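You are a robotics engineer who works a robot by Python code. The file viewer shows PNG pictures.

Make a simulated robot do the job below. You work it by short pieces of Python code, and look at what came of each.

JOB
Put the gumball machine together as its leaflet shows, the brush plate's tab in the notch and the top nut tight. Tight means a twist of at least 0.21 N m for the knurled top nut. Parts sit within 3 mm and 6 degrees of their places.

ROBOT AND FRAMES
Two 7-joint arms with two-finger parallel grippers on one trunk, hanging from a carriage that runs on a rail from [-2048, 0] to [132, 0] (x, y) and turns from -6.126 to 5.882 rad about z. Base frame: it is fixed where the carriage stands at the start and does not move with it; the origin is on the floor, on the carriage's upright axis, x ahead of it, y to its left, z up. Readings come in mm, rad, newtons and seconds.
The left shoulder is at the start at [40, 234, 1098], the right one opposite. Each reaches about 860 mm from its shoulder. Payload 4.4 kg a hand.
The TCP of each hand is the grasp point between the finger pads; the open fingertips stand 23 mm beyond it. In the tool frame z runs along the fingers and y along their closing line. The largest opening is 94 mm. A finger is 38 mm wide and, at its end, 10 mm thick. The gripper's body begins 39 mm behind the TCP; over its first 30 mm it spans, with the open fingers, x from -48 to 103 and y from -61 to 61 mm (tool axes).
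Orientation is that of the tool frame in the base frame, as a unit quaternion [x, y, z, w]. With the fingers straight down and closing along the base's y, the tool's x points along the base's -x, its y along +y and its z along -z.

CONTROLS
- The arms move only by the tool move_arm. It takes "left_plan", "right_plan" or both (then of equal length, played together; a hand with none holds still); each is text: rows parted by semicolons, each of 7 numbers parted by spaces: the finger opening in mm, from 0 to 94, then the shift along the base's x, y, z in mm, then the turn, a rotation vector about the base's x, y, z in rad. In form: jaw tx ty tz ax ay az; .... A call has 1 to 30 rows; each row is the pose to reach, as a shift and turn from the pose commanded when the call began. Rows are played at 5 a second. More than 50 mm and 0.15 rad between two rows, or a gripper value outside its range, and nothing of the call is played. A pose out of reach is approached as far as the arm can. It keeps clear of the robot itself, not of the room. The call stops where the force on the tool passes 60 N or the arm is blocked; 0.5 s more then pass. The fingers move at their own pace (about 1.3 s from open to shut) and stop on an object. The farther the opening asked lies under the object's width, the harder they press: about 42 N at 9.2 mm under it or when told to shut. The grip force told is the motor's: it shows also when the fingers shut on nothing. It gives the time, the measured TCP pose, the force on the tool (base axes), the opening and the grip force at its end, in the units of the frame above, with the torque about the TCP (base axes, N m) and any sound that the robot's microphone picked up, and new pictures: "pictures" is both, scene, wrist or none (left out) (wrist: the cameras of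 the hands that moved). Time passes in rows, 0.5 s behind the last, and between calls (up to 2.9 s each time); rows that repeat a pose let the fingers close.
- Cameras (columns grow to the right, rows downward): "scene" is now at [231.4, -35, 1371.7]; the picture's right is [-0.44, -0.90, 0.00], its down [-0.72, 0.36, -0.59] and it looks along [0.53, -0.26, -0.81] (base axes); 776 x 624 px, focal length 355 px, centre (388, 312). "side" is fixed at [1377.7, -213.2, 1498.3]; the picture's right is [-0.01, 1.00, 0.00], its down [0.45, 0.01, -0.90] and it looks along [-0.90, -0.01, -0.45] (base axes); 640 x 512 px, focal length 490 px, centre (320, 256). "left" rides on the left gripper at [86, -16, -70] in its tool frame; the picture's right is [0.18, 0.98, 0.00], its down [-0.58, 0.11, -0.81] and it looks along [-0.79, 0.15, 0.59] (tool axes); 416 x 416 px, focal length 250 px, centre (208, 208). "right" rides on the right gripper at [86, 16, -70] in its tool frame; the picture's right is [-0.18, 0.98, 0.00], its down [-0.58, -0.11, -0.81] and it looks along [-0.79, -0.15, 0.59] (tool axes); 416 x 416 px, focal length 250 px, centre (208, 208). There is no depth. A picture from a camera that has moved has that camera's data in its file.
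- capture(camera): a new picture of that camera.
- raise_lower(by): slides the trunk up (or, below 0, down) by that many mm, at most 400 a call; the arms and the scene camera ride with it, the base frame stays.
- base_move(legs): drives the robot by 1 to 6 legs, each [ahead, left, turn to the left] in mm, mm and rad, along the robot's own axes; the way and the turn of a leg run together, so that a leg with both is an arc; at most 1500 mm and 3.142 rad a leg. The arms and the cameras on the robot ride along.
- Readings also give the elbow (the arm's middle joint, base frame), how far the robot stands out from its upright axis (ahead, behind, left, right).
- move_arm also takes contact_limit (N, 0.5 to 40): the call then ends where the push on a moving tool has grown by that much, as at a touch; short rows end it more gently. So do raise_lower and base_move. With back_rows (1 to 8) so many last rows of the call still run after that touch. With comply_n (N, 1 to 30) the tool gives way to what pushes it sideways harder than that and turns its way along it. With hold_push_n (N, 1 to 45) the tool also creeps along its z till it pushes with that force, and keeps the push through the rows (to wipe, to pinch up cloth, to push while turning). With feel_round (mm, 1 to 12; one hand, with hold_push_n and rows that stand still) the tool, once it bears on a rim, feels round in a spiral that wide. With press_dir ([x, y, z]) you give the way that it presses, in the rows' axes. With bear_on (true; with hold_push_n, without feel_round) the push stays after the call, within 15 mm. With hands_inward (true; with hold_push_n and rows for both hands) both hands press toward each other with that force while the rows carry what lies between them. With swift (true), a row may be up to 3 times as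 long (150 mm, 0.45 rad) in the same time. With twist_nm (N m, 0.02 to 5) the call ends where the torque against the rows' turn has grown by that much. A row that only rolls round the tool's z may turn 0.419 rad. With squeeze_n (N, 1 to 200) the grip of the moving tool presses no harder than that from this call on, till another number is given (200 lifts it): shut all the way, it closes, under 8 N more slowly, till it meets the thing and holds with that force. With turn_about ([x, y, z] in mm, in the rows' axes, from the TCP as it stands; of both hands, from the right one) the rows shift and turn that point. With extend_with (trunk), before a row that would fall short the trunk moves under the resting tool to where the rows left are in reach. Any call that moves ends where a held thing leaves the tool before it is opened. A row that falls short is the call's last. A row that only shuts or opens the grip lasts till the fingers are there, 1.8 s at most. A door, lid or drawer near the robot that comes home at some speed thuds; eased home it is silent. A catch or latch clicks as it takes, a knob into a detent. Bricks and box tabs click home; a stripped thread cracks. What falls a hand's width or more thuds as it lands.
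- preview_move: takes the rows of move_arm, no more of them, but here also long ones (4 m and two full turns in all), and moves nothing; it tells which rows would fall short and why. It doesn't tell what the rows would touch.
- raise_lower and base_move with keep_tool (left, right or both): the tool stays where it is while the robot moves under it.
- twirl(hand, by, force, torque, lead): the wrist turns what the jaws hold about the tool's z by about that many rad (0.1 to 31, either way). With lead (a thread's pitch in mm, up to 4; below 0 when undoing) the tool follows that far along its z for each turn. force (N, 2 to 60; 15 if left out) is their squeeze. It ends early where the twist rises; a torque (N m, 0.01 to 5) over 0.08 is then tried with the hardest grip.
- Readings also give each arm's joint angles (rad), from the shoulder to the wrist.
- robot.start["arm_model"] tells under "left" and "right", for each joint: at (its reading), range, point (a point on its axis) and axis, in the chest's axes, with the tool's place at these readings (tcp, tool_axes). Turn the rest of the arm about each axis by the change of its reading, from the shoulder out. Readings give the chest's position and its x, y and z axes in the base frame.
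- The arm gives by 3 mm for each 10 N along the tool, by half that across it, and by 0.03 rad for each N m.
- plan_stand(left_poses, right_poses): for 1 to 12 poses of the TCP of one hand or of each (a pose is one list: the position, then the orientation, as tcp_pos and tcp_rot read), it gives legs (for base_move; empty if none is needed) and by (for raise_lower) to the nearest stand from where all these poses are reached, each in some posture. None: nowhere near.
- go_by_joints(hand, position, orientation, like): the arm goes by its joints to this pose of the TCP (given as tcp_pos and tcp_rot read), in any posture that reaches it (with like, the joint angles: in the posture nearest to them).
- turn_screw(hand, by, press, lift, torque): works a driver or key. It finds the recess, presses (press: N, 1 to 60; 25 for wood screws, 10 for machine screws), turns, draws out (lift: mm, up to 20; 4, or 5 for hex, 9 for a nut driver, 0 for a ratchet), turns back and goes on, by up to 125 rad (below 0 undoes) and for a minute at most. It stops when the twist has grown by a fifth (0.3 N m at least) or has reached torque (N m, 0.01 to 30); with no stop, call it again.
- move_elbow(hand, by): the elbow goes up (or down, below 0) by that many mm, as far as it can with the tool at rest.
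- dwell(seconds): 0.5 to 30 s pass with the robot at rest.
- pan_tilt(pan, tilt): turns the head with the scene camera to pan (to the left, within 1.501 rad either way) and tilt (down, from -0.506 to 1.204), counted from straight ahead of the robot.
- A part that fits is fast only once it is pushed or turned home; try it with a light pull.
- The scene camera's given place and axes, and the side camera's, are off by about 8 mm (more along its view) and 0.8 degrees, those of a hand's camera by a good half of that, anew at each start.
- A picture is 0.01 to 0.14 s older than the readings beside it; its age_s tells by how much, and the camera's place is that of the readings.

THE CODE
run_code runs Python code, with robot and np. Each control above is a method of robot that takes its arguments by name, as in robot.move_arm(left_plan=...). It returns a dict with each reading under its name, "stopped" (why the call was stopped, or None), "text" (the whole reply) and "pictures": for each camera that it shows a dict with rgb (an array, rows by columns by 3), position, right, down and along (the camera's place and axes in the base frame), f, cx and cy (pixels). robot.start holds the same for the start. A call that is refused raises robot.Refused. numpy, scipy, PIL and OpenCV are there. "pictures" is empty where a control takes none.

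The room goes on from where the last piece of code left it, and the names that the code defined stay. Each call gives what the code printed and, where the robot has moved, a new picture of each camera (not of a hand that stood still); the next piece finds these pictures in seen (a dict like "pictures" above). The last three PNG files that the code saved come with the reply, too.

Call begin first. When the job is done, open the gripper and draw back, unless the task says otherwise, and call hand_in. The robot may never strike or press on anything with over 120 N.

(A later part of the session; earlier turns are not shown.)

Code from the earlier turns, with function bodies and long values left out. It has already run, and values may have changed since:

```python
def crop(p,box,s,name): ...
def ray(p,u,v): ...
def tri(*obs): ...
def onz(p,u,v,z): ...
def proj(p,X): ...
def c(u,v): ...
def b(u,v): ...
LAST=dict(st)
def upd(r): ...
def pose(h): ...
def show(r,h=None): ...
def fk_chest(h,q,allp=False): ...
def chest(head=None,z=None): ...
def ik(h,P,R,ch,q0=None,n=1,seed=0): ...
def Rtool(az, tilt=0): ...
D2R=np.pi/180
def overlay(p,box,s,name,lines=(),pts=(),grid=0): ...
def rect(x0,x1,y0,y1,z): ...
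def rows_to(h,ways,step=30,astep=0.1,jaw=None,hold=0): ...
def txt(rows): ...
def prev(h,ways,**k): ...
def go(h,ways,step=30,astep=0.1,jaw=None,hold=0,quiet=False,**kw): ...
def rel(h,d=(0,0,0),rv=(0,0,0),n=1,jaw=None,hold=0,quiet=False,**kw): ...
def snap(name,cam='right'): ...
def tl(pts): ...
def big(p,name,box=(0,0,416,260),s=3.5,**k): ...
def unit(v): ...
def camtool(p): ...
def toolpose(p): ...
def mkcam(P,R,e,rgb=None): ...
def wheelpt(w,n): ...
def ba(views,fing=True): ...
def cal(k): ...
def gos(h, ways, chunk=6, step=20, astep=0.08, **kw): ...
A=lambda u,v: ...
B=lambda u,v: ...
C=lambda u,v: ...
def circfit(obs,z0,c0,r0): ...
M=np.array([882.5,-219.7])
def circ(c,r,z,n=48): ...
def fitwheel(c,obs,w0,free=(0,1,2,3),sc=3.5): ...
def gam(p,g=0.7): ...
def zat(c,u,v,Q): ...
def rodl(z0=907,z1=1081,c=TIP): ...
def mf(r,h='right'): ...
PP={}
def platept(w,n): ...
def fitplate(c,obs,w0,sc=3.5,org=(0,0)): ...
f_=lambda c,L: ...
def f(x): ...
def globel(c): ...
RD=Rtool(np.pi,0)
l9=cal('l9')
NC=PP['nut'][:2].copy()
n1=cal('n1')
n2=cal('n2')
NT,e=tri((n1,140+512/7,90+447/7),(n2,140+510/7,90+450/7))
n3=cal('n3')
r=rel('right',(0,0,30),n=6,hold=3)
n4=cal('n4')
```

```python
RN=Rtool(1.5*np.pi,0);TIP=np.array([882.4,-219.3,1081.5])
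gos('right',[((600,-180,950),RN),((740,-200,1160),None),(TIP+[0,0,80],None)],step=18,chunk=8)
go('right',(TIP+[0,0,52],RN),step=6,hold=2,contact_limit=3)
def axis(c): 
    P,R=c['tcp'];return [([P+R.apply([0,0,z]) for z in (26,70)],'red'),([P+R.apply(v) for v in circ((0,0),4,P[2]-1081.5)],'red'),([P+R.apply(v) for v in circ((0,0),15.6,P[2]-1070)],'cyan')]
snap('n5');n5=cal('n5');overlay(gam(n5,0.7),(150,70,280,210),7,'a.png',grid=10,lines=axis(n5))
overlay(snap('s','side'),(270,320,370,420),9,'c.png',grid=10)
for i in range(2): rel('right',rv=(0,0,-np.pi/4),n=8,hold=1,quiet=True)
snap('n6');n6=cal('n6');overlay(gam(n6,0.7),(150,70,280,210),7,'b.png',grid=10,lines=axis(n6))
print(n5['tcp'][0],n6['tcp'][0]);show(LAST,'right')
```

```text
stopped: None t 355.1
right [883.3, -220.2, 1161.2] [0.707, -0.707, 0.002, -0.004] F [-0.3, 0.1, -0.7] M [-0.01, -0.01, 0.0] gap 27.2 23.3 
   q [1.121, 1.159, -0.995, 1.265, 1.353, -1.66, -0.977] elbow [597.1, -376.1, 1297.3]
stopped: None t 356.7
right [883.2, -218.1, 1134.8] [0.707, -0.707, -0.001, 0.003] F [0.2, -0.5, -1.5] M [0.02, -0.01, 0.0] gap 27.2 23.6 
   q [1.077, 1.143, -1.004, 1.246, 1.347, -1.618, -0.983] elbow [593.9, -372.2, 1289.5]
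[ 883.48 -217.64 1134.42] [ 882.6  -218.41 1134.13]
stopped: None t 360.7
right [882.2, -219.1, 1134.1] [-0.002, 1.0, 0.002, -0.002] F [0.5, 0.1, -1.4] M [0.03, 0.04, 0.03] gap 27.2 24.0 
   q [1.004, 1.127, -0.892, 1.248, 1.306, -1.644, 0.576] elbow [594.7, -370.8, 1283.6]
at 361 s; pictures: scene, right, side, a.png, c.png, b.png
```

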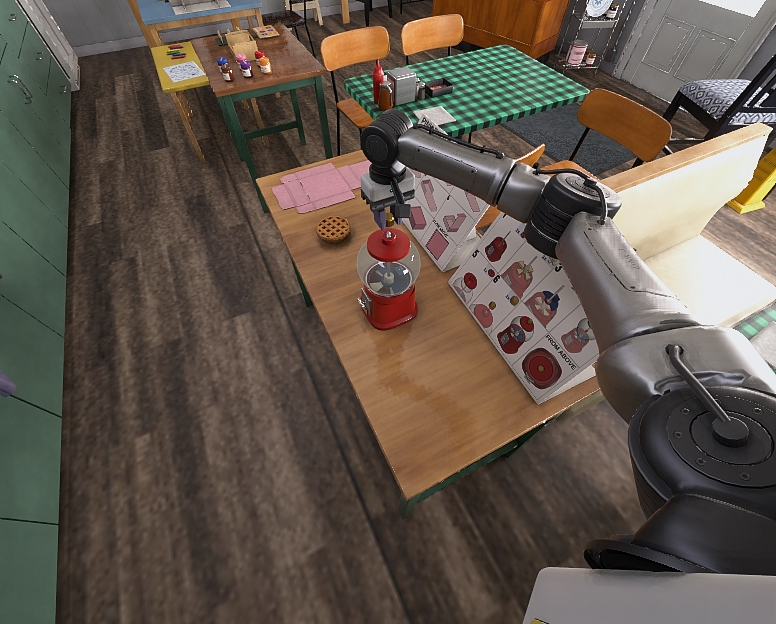

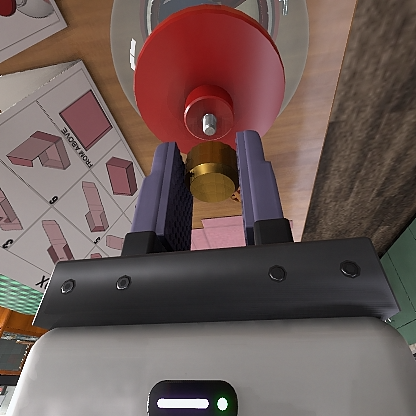

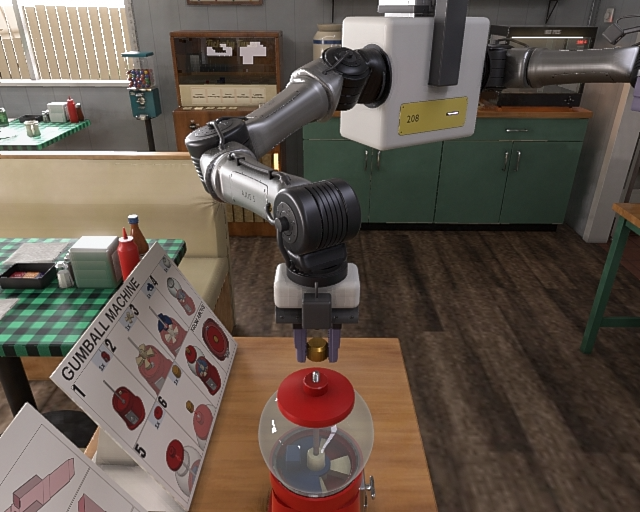

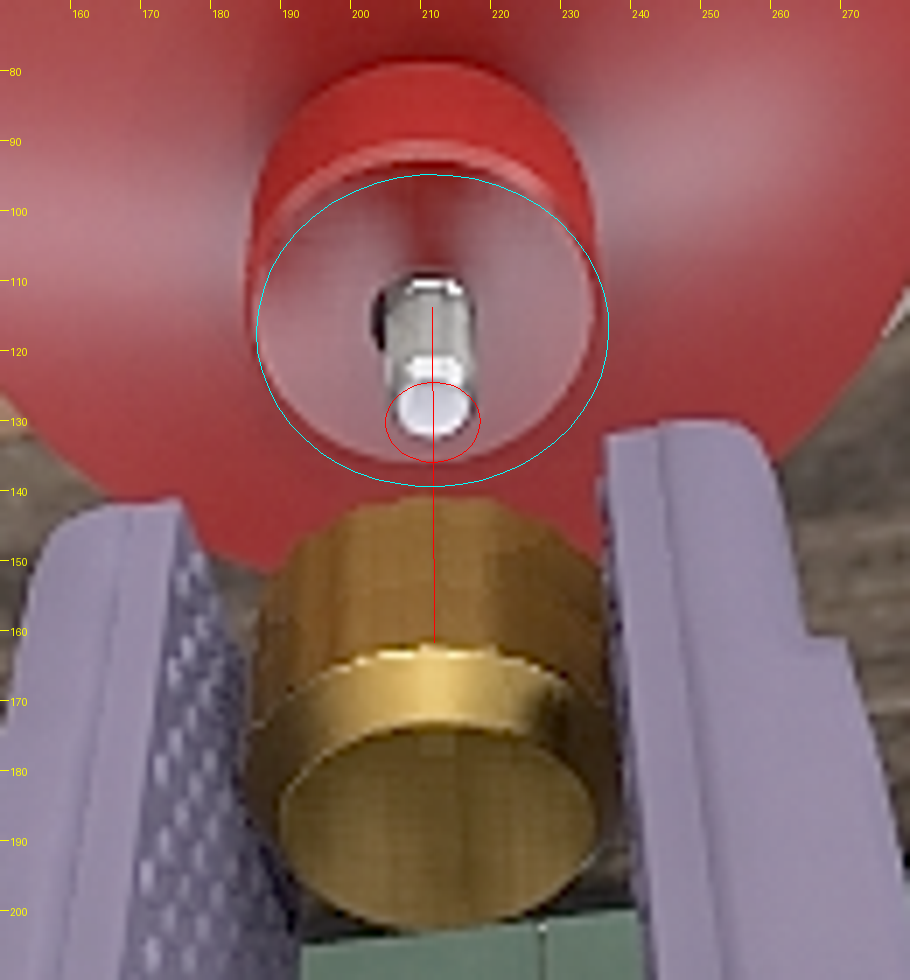

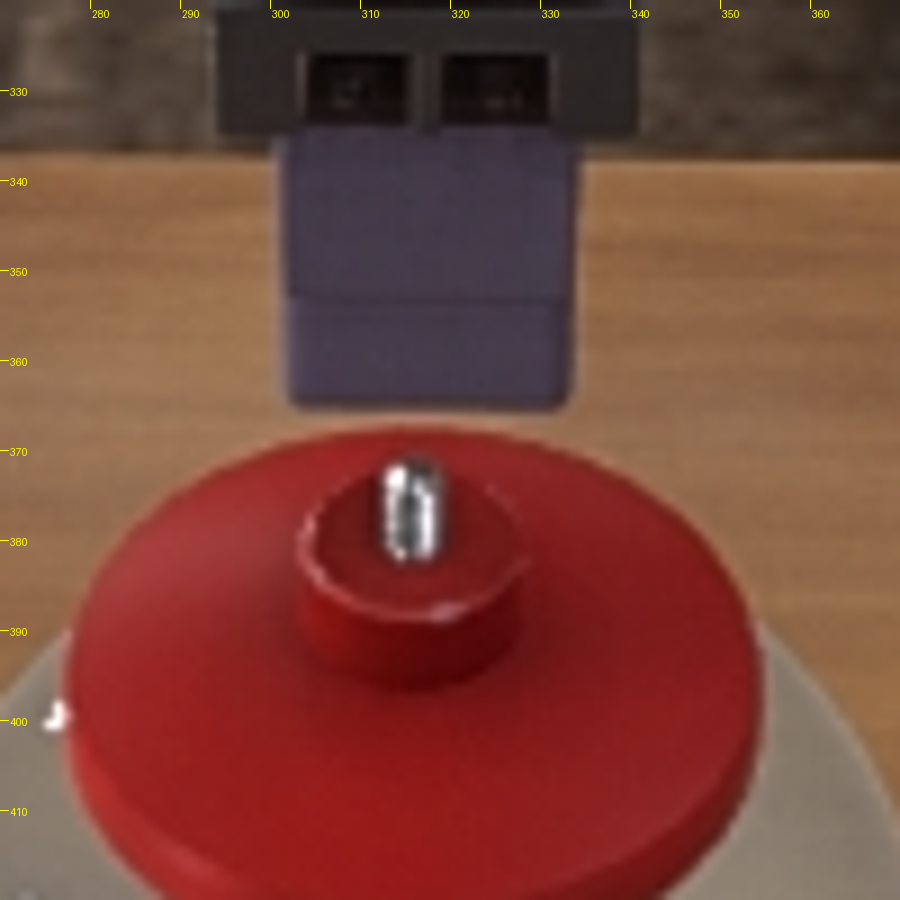

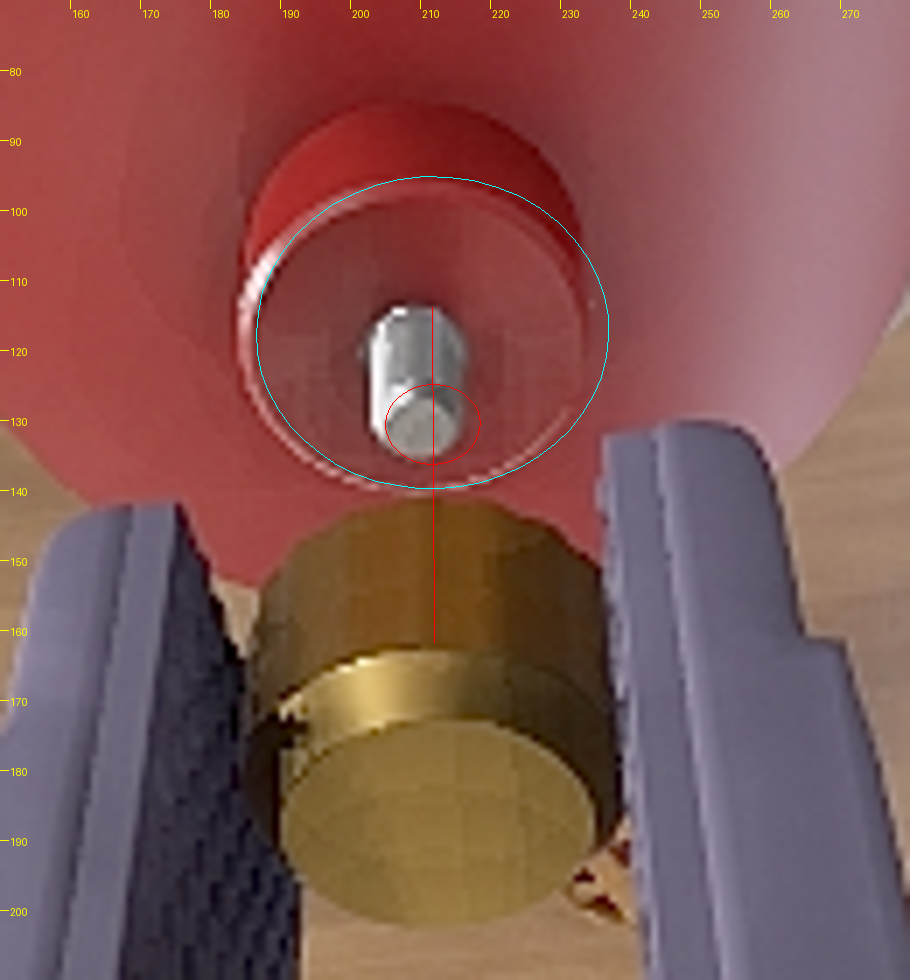

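```python
rel('right',(0.1,-1.4,0),hold=2)
snap('n7');n7=cal('n7');overlay(gam(n7,0.7),(150,70,280,210),7,'a.png',grid=10,lines=axis(n7))
r=rel('right',(0,0,-20),n=5,hold=1,contact_limit=3)
overlay(snap('s','side'),(280,330,360,410),10,'b.png',grid=10)
r=rel('right',(0,0,-18),n=24,hold=1,contact_limit=3)
r=upd(robot.dwell(seconds=1));print(mf(r),r['right_moment'])
overlay(snap('s','side'),(280,330,360,410),10,'c.png',grid=10)
```

```text
stopped: None t 361.3
right [882.0, -219.2, 1134.1] [-0.003, 1.0, 0.002, -0.002] F [0.0, -0.7, -1.2] M [0.03, -0.01, 0.02] gap 27.2 23.2 
   q [1.004, 1.127, -0.892, 1.244, 1.306, -1.642, 0.571] elbow [594.8, -373.5, 1284.1]
stopped: None t 362.7
right [881.7, -219.1, 1114.2] [-0.003, 1.0, 0.002, -0.002] F [1.1, 0.0, -0.3] M [-0.02, 0.0, 0.05] gap 27.2 23.6 
   q [0.97, 1.119, -0.894, 1.232, 1.3, -1.604, 0.565] elbow [592.4, -370.2, 1273.8]
stopped: stopped in row 19 (right hand): the force on the tool changed by as much as was asked; the commanded pose now lies on the row's line, as far along as the tool got t 367.0
right [882.1, -220.2, 1100.6] [-0.003, 1.0, 0.002, -0.002] F [0.4, 0.3, -1.2] M [-0.01, -0.04, 0.01] gap 27.2 23.3 
   q [0.949, 1.11, -0.897, 1.22, 1.295, -1.578, 0.56] elbow [591.9, -370.6, 1268.1]
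[-0.3  -0.28 -1.91] [-0.03, 0.0, -0.01]
at 368 s; pictures: scene, right, side, a.png, b.png, c.png
```

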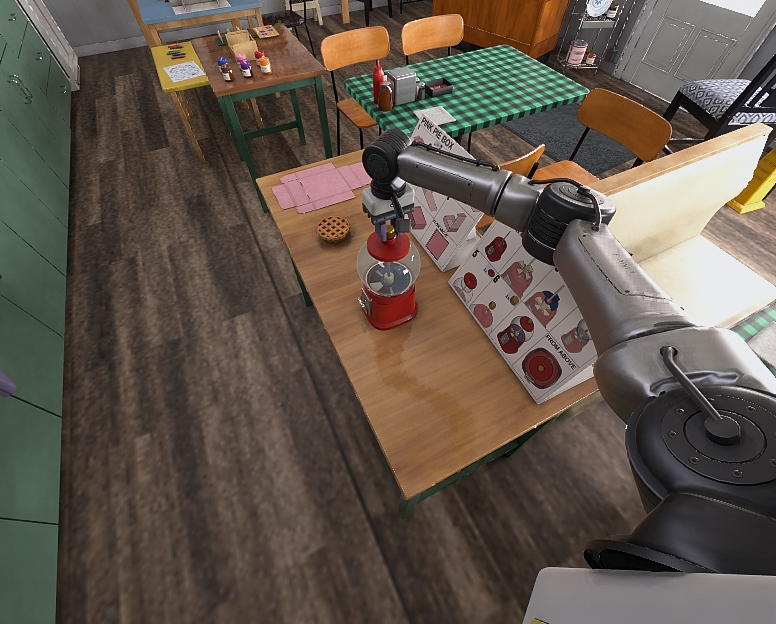

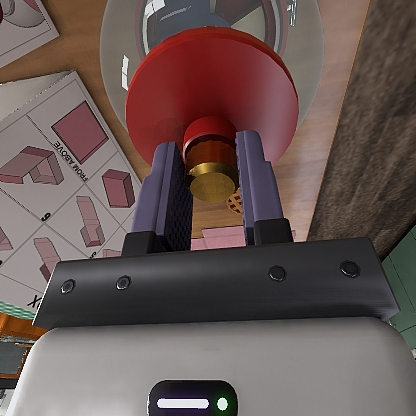

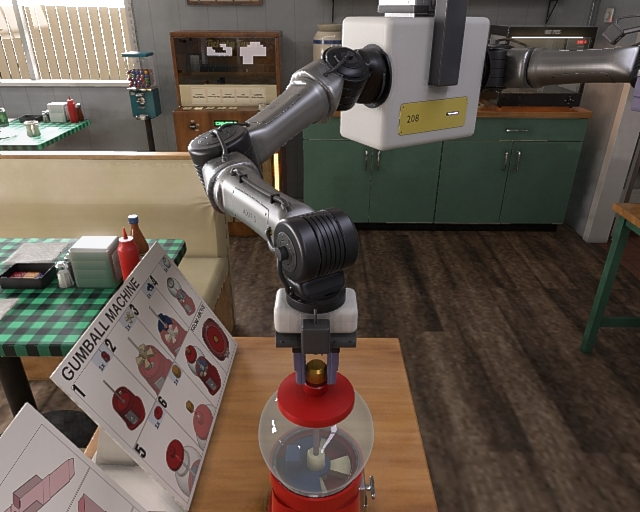

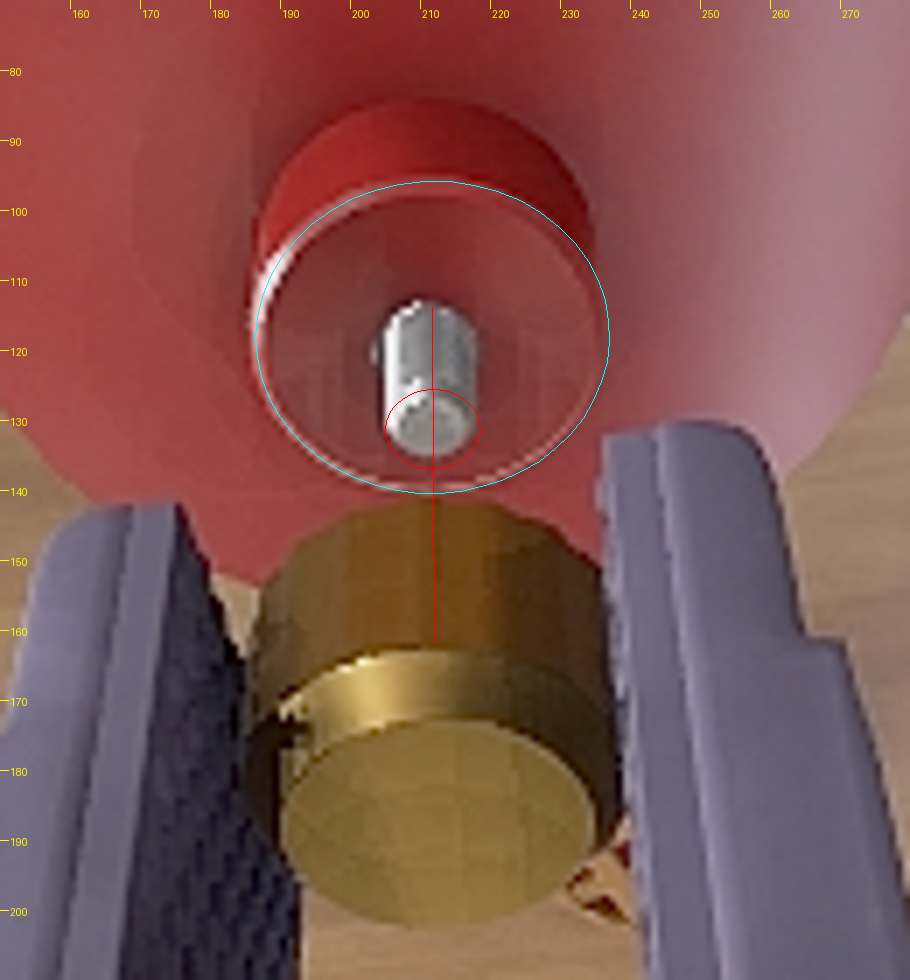

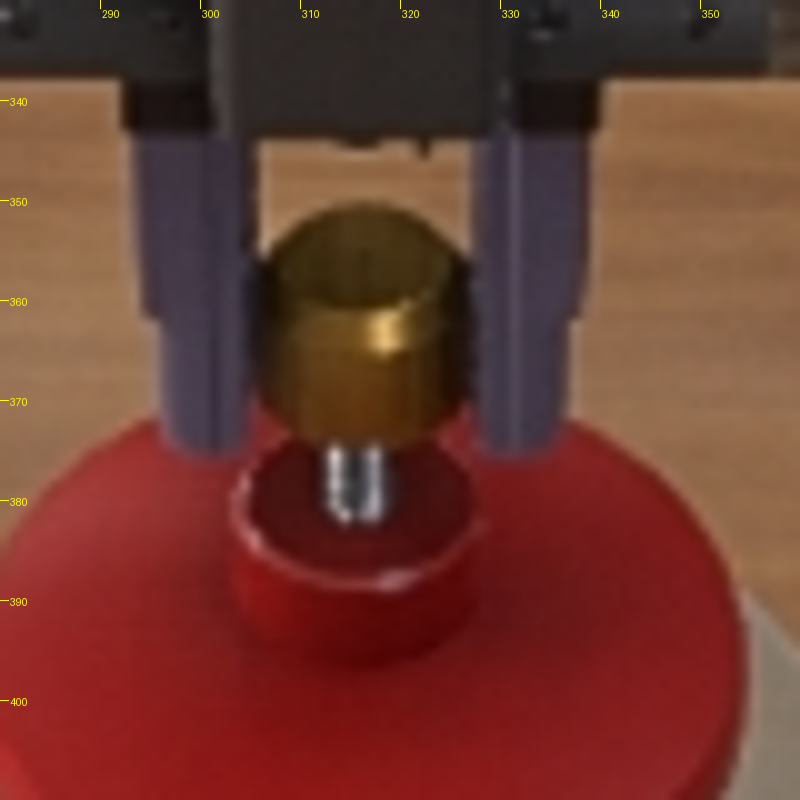

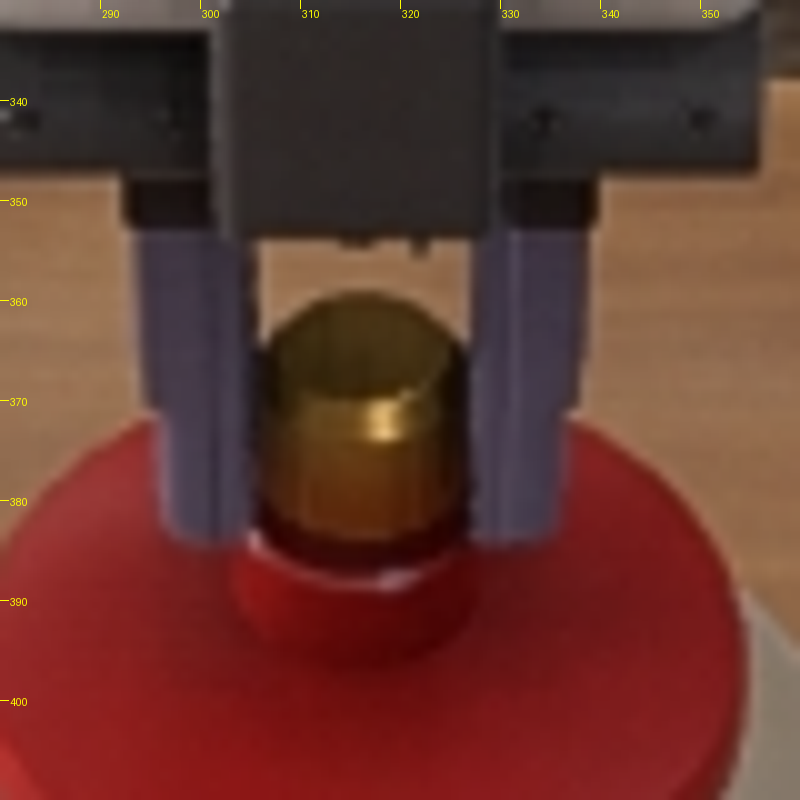

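```python
for i in range(2):
    r=rel('right',rv=(0,0,-1.0),n=8,hold=3,hold_push_n=3,twist_nm=0.12);print(mf(r),[l for l in r['text'].split('\n') if 'sound' in l or 'heard' in l or 'allow' in l])
    if r['stopped']: break
print(r['text'])
overlay(snap('s','side'),(280,330,360,410),10,'c.png',grid=10)
```

```text
stopped: None t 370.4
right [882.1, -220.0, 1100.4] [0.479, 0.878, 0.003, -0.001] F [-0.4, 0.9, 2.4] M [0.01, 0.02, -0.01] gap 27.2 23.2 
   q [0.897, 1.093, -0.803, 1.223, 1.25, -1.606, 1.555] elbow [587.8, -367.8, 1261.4]
[-0.1   0.79  2.09] ["right joints allow a turn about the tool's z of: [1.396, -4.538]"]
stopped: None t 372.8
right [882.3, -219.9, 1100.2] [0.842, 0.539, 0.003, 0.0] F [-0.9, 1.1, 3.3] M [-0.02, 0.02, 0.06] gap 27.2 23.7 
   q [0.841, 1.066, -0.698, 1.227, 1.19, -1.642, 2.55] elbow [590.7, -362.6, 1249.8]
[-0.82  0.91  2.09] ["right joints allow a turn about the tool's z of: [0.524, -5.585]"]
time: 372.8
left_tcp_pos: [568.6, 325.7, 1378.3]
left_tcp_rot: [-0.272, 0.962, 0.0, 0.0]
left_wrist_force: [0.5, 0.1, -1.1]
left_mean force: [0.42, 0.31, -0.34]
left_moment: [0.0, 0.01, 0.01]
left_finger_gap: 94.2
left_finger_force: 0.0
left_joint angles: [1.634, 0.267, -1.145, 1.433, 1.573, -2.018, 1.18]
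left_elbow: [315.0, 471.9, 1400.3]
right_tcp_pos: [882.3, -219.9, 1100.2]
right_tcp_rot: [0.842, 0.539, 0.003, 0.0]
right_wrist_force: [-0.9, 1.1, 3.3]
right_mean force: [-0.82, 0.91, 2.09]
right_moment: [-0.02, 0.02, 0.06]
right_finger_gap: 27.2
right_finger_force: 23.7
right_joint angles: [0.841, 1.066, -0.698, 1.227, 1.19, -1.642, 2.55]
right_elbow: [590.7, -362.6, 1249.8]
right joints allow a turn about the tool's z of: [0.524, -5.585]
trunk travel left (down, up): [-740.0, 30.0]
robot x, y, heading: [126.1, -1.8, 0.555]
stands out: [640.0, 94.0, 385.0, 646.0]
chest position: [126.5, 0.9, 1362.8]
chest axes: [[0.8529, 0.522, 0.0001], [-0.522, 0.8529, -0.0001], [-0.0001, 0.0, 1.0]]
head pan, tilt: [-1.002, 0.949]
at 373 s; pictures: scene, right, side, c.png
```

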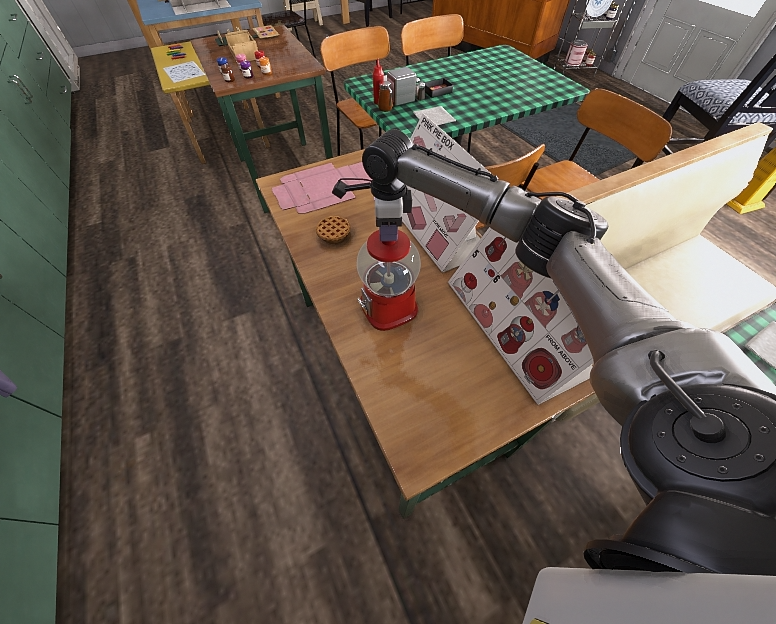

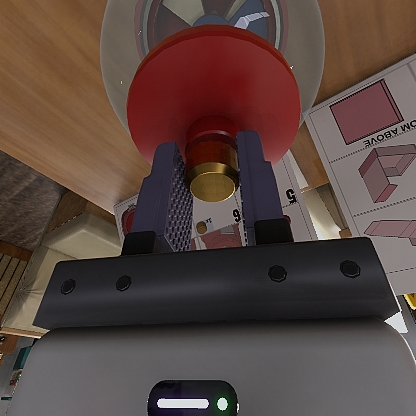

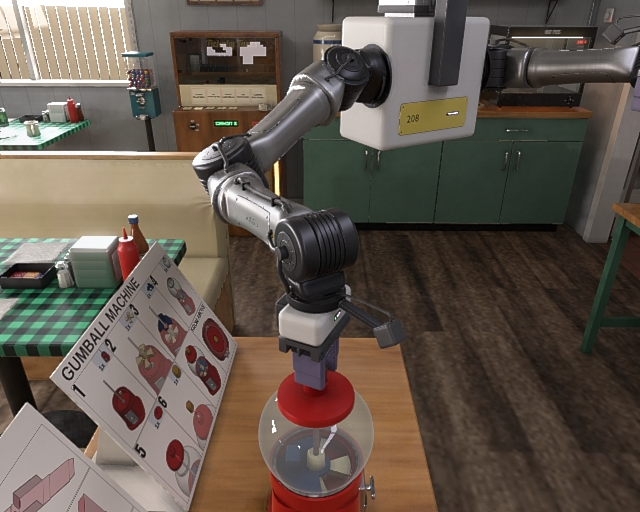

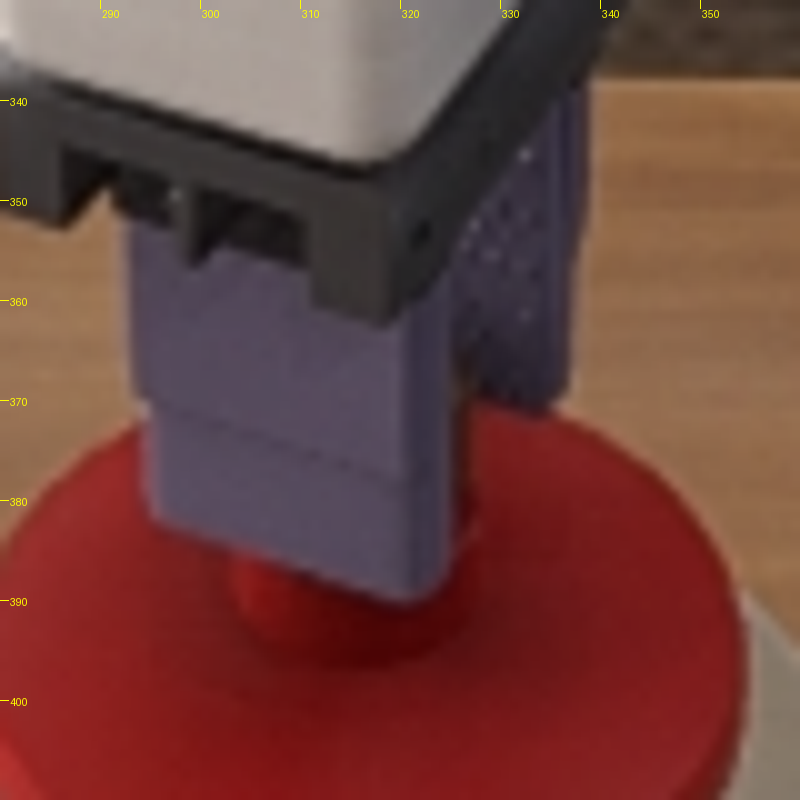

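```python
def stroke(back=4.0,tw=0.12,sq=25):
    rel('right',jaw=37,hold=3,quiet=True)
    for i in range(2): rel('right',rv=(0,0,back/2),n=int(np.ceil(back/2/0.25)),hold=1,quiet=True)
    r=rel('right',jaw=0,hold=6,squeeze_n=sq,quiet=True);print('grip',r['right_tcp_pos'],r['right_finger_gap'],r['right_finger_force'],mf(r),r['right_joint angles'][6])
    for i in range(int(round(back))):
        r=rel('right',rv=(0,0,-1.0),n=10,hold=2,hold_push_n=3,twist_nm=tw,quiet=True)
        print('  ',r['stopped'],r['right_tcp_pos'],mf(r),r['right_moment'],r['right_joint angles'][6],[k for k in r if 'sound' in k])
        if r['stopped']: return True
    return False
done=stroke()
overlay(gam(snap('n8'),0.7),(150,80,280,220),7,'a.png',grid=10)
```

```text
grip [881.4, -219.2, 1099.2] 27.4 23.5 [ 1.07  1.46 -0.09] -1.433
   None [881.8, -219.4, 1099.0] [3.75 2.13 3.37] [0.04, 0.02, 0.04] -0.436 []
   None [882.8, -220.6, 1100.0] [2.7  1.4  2.53] [0.02, 0.03, 0.0] 0.548 []
   None [882.6, -220.8, 1099.8] [ 1.86 -0.49  2.98] [0.0, 0.03, 0.02] 1.539 []
   None [882.1, -221.1, 1098.4] [2.46 0.5  2.91] [0.05, 0.04, 0.04] 2.515 []
at 391 s; pictures: scene, side, a.png
```

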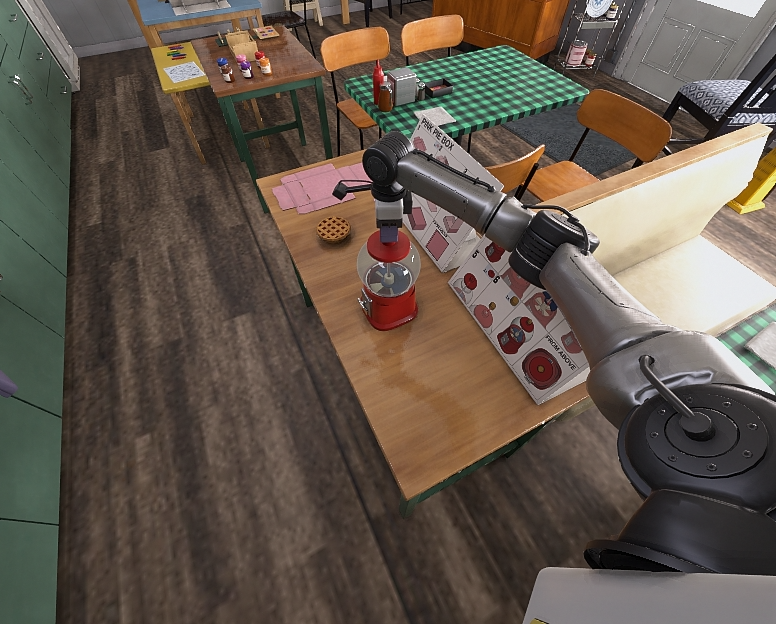

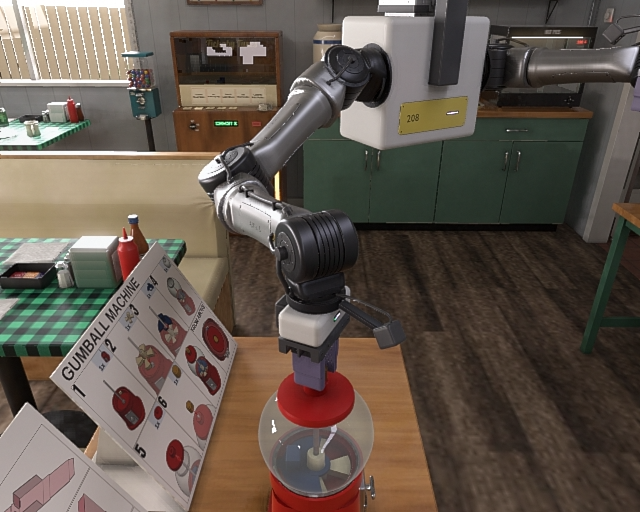

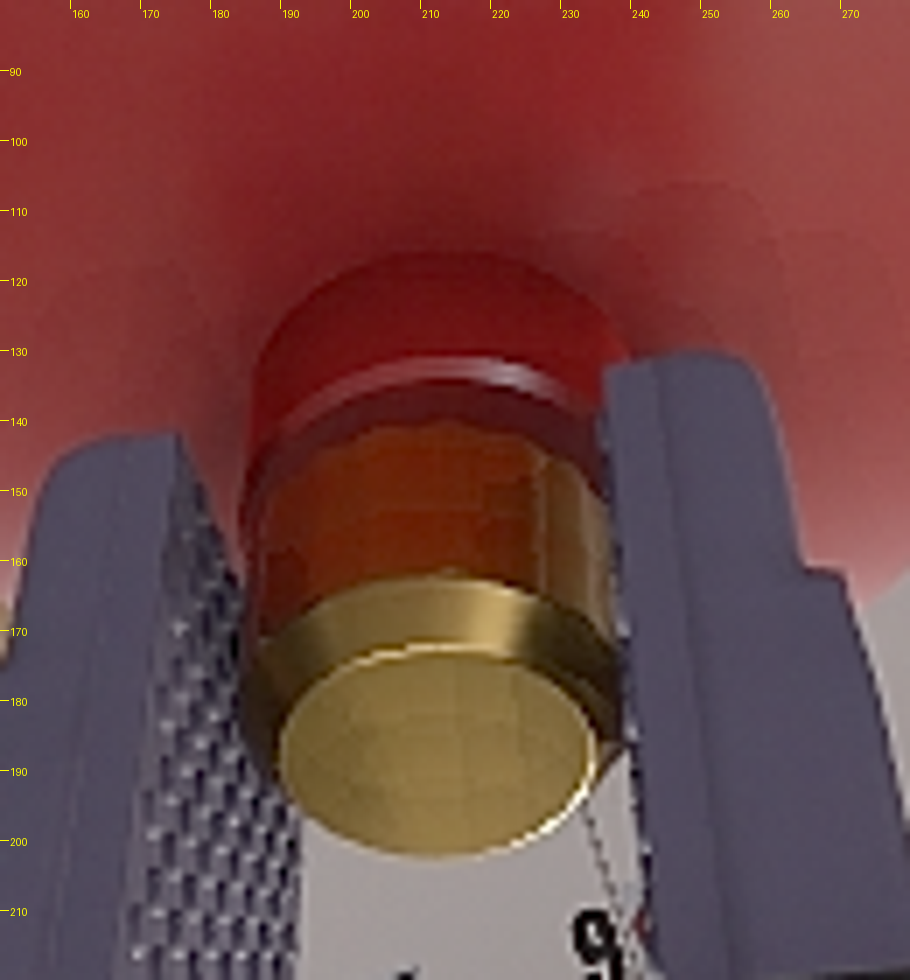

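```python
def stroke(back=4.0,tw=0.12,sq=25):
    rel('right',jaw=37,hold=3,quiet=True)
    for i in range(2): rel('right',rv=(0,0,back/2),n=int(np.ceil(back/2/0.25)),hold=1,quiet=True)
    r=rel('right',jaw=0,hold=6,squeeze_n=sq,quiet=True);print('grip',r['right_tcp_pos'],r['right_finger_gap'],r['right_finger_force'],mf(r),r['right_joint angles'][6])
    for i in range(int(round(back))):
        c_=np.clip(mf(r)[:2]*0.1,-0.4,0.4)
        r=rel('right',(c_[0],c_[1],0),rv=(0,0,-1.0),n=10,hold=2,hold_push_n=3,twist_nm=tw,quiet=True)
        print('  ',r['stopped'],r['right_tcp_pos'],mf(r),r['right_moment'],r['right_joint angles'][6],[k for k in r if 'sound' in k])
        if r['stopped']: return True
    return False
rel('right',(0.4,0.1,0),hold=2,quiet=True)
for k in range(3):
    done=stroke()
    if done: break
overlay(gam(snap('n9'),0.7),(150,80,280,220),7,'a.png',grid=10)
```

```text
grip [882.0, -222.0, 1097.7] 26.9 23.3 [-0.34 -0.23  0.12] -1.44
   None [882.2, -220.9, 1095.7] [-2.43 -1.58  3.08] [0.06, 0.01, -0.02] -0.447 []
   None [882.1, -219.9, 1096.8] [-3.62  0.19  2.85] [-0.02, -0.07, 0.03] 0.536 []
   None [882.1, -219.8, 1095.6] [-2.04  2.42  2.28] [-0.06, -0.02, 0.04] 1.517 []
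   None [882.8, -220.3, 1096.9] [0.23 2.94 3.64] [-0.02, 0.03, -0.01] 2.48 []
grip [883.1, -220.4, 1094.9] 27.0 23.1 [-0.1   0.21  0.17] -1.456
   None [882.5, -220.5, 1094.7] [-2.33 -0.8   3.17] [0.0, 0.02, 0.01] -0.469 []
   None [881.6, -219.6, 1096.0] [-4.06  0.39  3.13] [-0.05, -0.05, 0.01] 0.511 []
   None [882.5, -220.1, 1094.8] [1.31 2.38 2.4 ] [-0.07, 0.05, 0.01] 1.48 []
   None [882.5, -218.9, 1094.2] [0.69 2.73 2.45] [-0.03, 0.04, 0.0] 2.429 []
grip [883.3, -219.9, 1093.2] 27.1 23.4 [ 2.14 -0.6  -0.08] -1.463
   stopped in row 4 (right hand): the torque grew by the amount asked; the commanded pose is now the measured one [883.2, -219.9, 1093.2] [-0.5 -0.8  0.5] [-0.03, -0.06, -0.08] -1.265 []
at 439 s; pictures: scene, right, side, a.png
```

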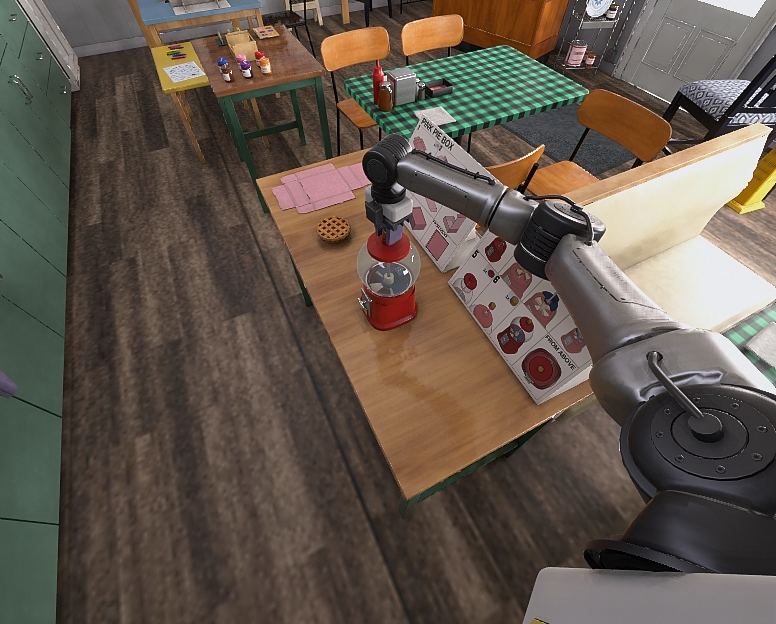

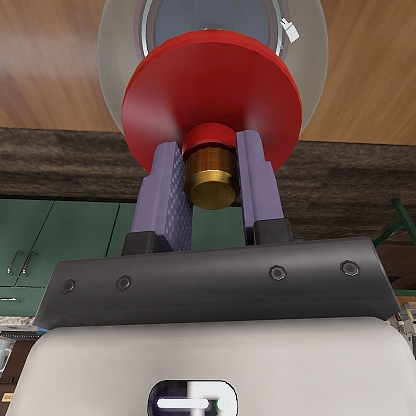

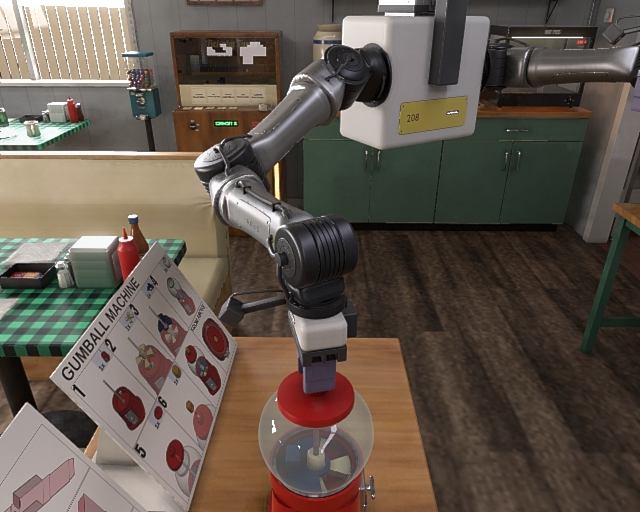

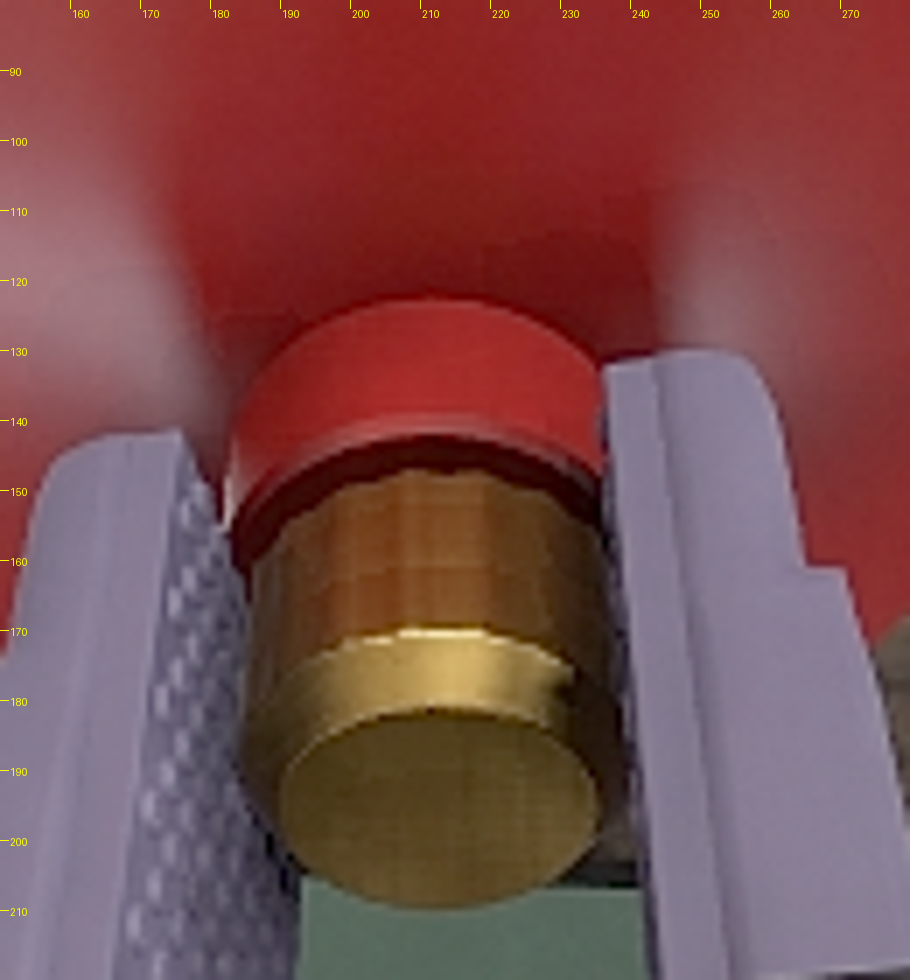

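```python
def meanM(n=5):
    Ms=[];Fs=[]
    for i in range(n):
        r=upd(robot.dwell(seconds=0.5));Ms.append(r['right_moment']);Fs.append(mf(r))
    return np.mean(Ms,0),np.mean(Fs,0)
def yaw():
    v=pose('right')[1].apply([1,0,0]);return np.arctan2(v[1],v[0])%(2*np.pi)
rel('right',jaw=37,hold=3,quiet=True)
P,R=pose('right');y_=yaw()
go('right',((P[0],P[1],1097.3),Rtool(y_,0)),hold=2)
M0,F0=meanM(8);print('free',np.round(M0,3),F0)
side0=snap('s0','side')
r=rel('right',jaw=0,hold=6,squeeze_n=42);print(*meanM())
for i in range(12):
    r=rel('right',rv=(0,0,-0.06),n=3,hold=1,quiet=True);Mm,Fm=meanM(4)
    print(round(yaw(),3),np.round(Mm-M0,3),Fm,r['right_tcp_pos'],r['stopped'])
    if Mm[2]-M0[2]>0.17: break
overlay(gam(snap('n10'),0.7),(150,80,280,220),7,'a.png',grid=10)
```

```text
stopped: None t 441.0
right [882.1, -219.7, 1096.5] [0.784, -0.621, 0.0, 0.0] F [-0.5, -0.6, -0.5] M [-0.04, -0.01, -0.05] gap 37.0 0.1 
   q [0.833, 1.054, -0.688, 1.215, 1.178, -1.644, -1.265] elbow [588.7, -362.2, 1247.1]
free [0.   0.01 0.01] [-0.07  0.01 -0.12]
stopped: None t 447.0
right [883.4, -218.7, 1096.6] [0.784, -0.621, -0.001, 0.001] F [-2.4, -1.1, 0.0] M [0.01, 0.04, -0.05] gap 26.8 42.0 
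   q [0.833, 1.056, -0.688, 1.215, 1.18, -1.644, -1.264] elbow [588.7, -362.2, 1247.1]
[ 0.01  0.01 -0.02] [-2.05 -0.54  0.48]
4.891 [-0.02 -0.02 -0.01] [ 1.24 -0.33 -0.28] [883.4, -218.7, 1096.6] None
4.827 [-0.03  0.04  0.02] [5.78 0.68 0.13] [883.3, -218.7, 1096.6] None
4.766 [-0.04  0.03  0.01] [2.27 1.53 0.03] [883.4, -218.7, 1096.6] None
4.705 [-0.05  0.01 -0.01] [-0.89  2.86  0.08] [883.5, -218.7, 1096.6] None
4.645 [-0.02  0.02  0.01] [ 2.28  2.34 -0.04] [883.5, -218.7, 1096.6] None
4.584 [-0.01 -0.01 -0.01] [ 2.29 -0.11 -2.57] [883.5, -218.8, 1096.6] None
4.525 [-0.03 -0.01 -0.01] [ 1.1  -0.35 -0.01] [883.5, -218.8, 1096.5] None
4.466 [-0.01 -0.02 -0.01] [ 1.15 -0.4  -0.  ] [883.5, -218.8, 1096.5] None
4.409 [ 0.02 -0.02  0.02] [ 5.2  -1.06 -2.97] [883.4, -218.7, 1096.5] None
4.347 [-0.03 -0.01  0.  ] [ 2.73  1.73 -0.14] [883.5, -218.8, 1096.5] None
4.285 [-0.02  0.    0.  ] [ 2.55  1.37 -0.15] [883.5, -218.8, 1096.5] None
4.231 [-0.03 -0.01  0.01] [ 3.56  1.54 -2.33] [883.5, -218.8, 1096.5] None
at 485 s; pictures: scene, right, side, a.png
```

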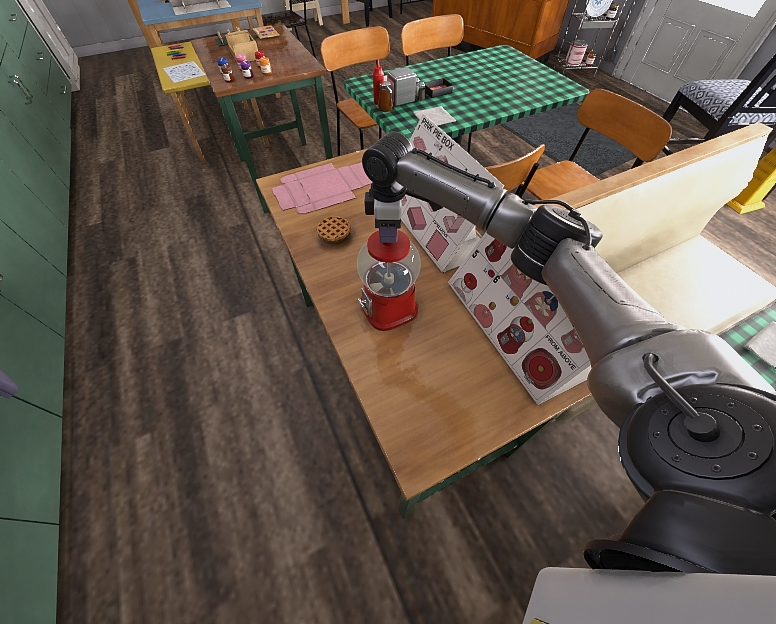

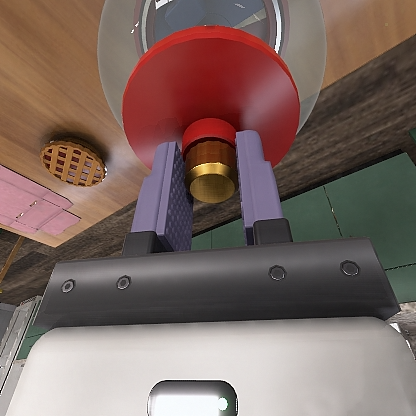

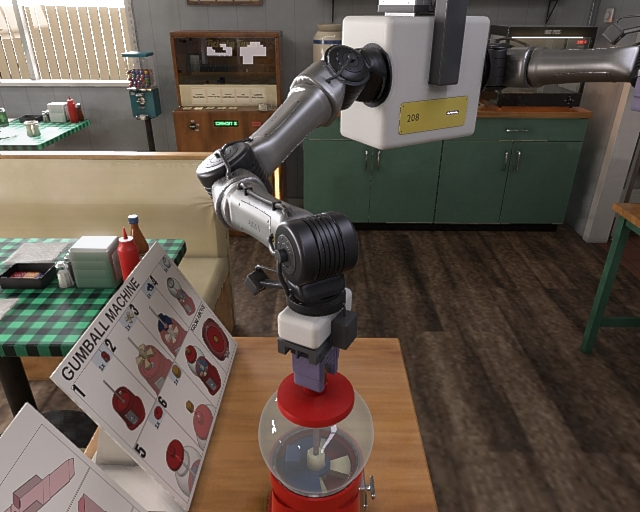

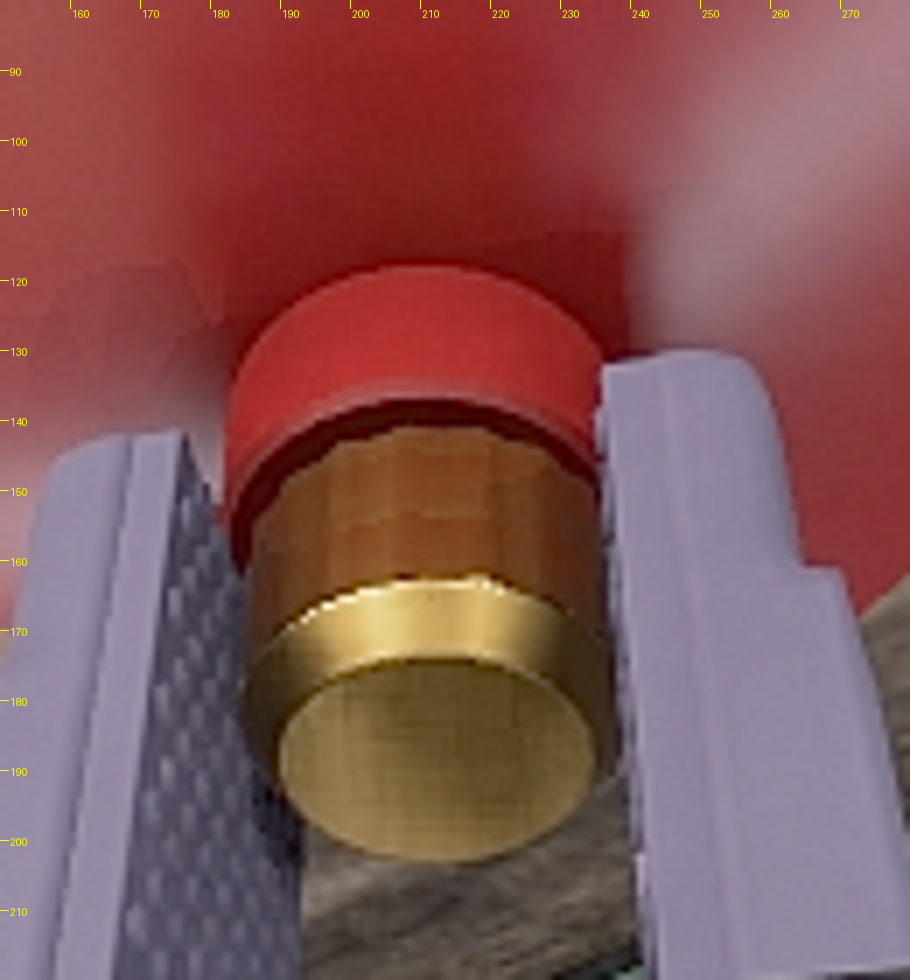

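```python
F=Fm
for i in range(6):
    c_=np.clip(F[:2]*0.06,-0.3,0.3)
    r=rel('right',(c_[0],c_[1],-0.12),rv=(0,0,-0.5),n=10,hold=3,twist_nm=0.12,quiet=True);F=mf(r)
    print(round(yaw(),3),r['right_moment'],F,r['right_tcp_pos'],r['right_joint angles'][6],r['stopped'])
    if r['stopped'] or r['right_moment'][2]>0.13: break
print(*meanM())
overlay(gam(snap('n11'),0.7),(150,80,280,220),7,'a.png',grid=10)
```

```text
3.73 [0.01, 0.01, -0.02] [ 1.25 -0.54 -0.07] [883.6, -218.9, 1096.4] -0.075 None
3.224 [0.0, 0.03, 0.01] [ 1.01 -0.06 -0.05] [883.6, -219.0, 1096.3] 0.424 None
2.724 [-0.02, 0.03, 0.0] [ 1.06 -0.11 -0.17] [883.6, -219.1, 1096.2] 0.904 None
2.226 [0.03, -0.03, 0.01] [ 1.74 -0.82 -0.28] [883.5, -219.2, 1096.1] 1.381 None
1.731 [0.01, 0.02, -0.03] [ 0.22  0.31 -0.14] [881.2, -221.3, 1095.6] 1.857 None
1.225 [0.03, -0.04, 0.02] [-0.81 -2.6  -0.12] [881.1, -221.2, 1095.5] 2.327 None
[ 0.   -0.04  0.03] [-0.8  -2.79  0.08]
at 504 s; pictures: scene, right, side, a.png
```

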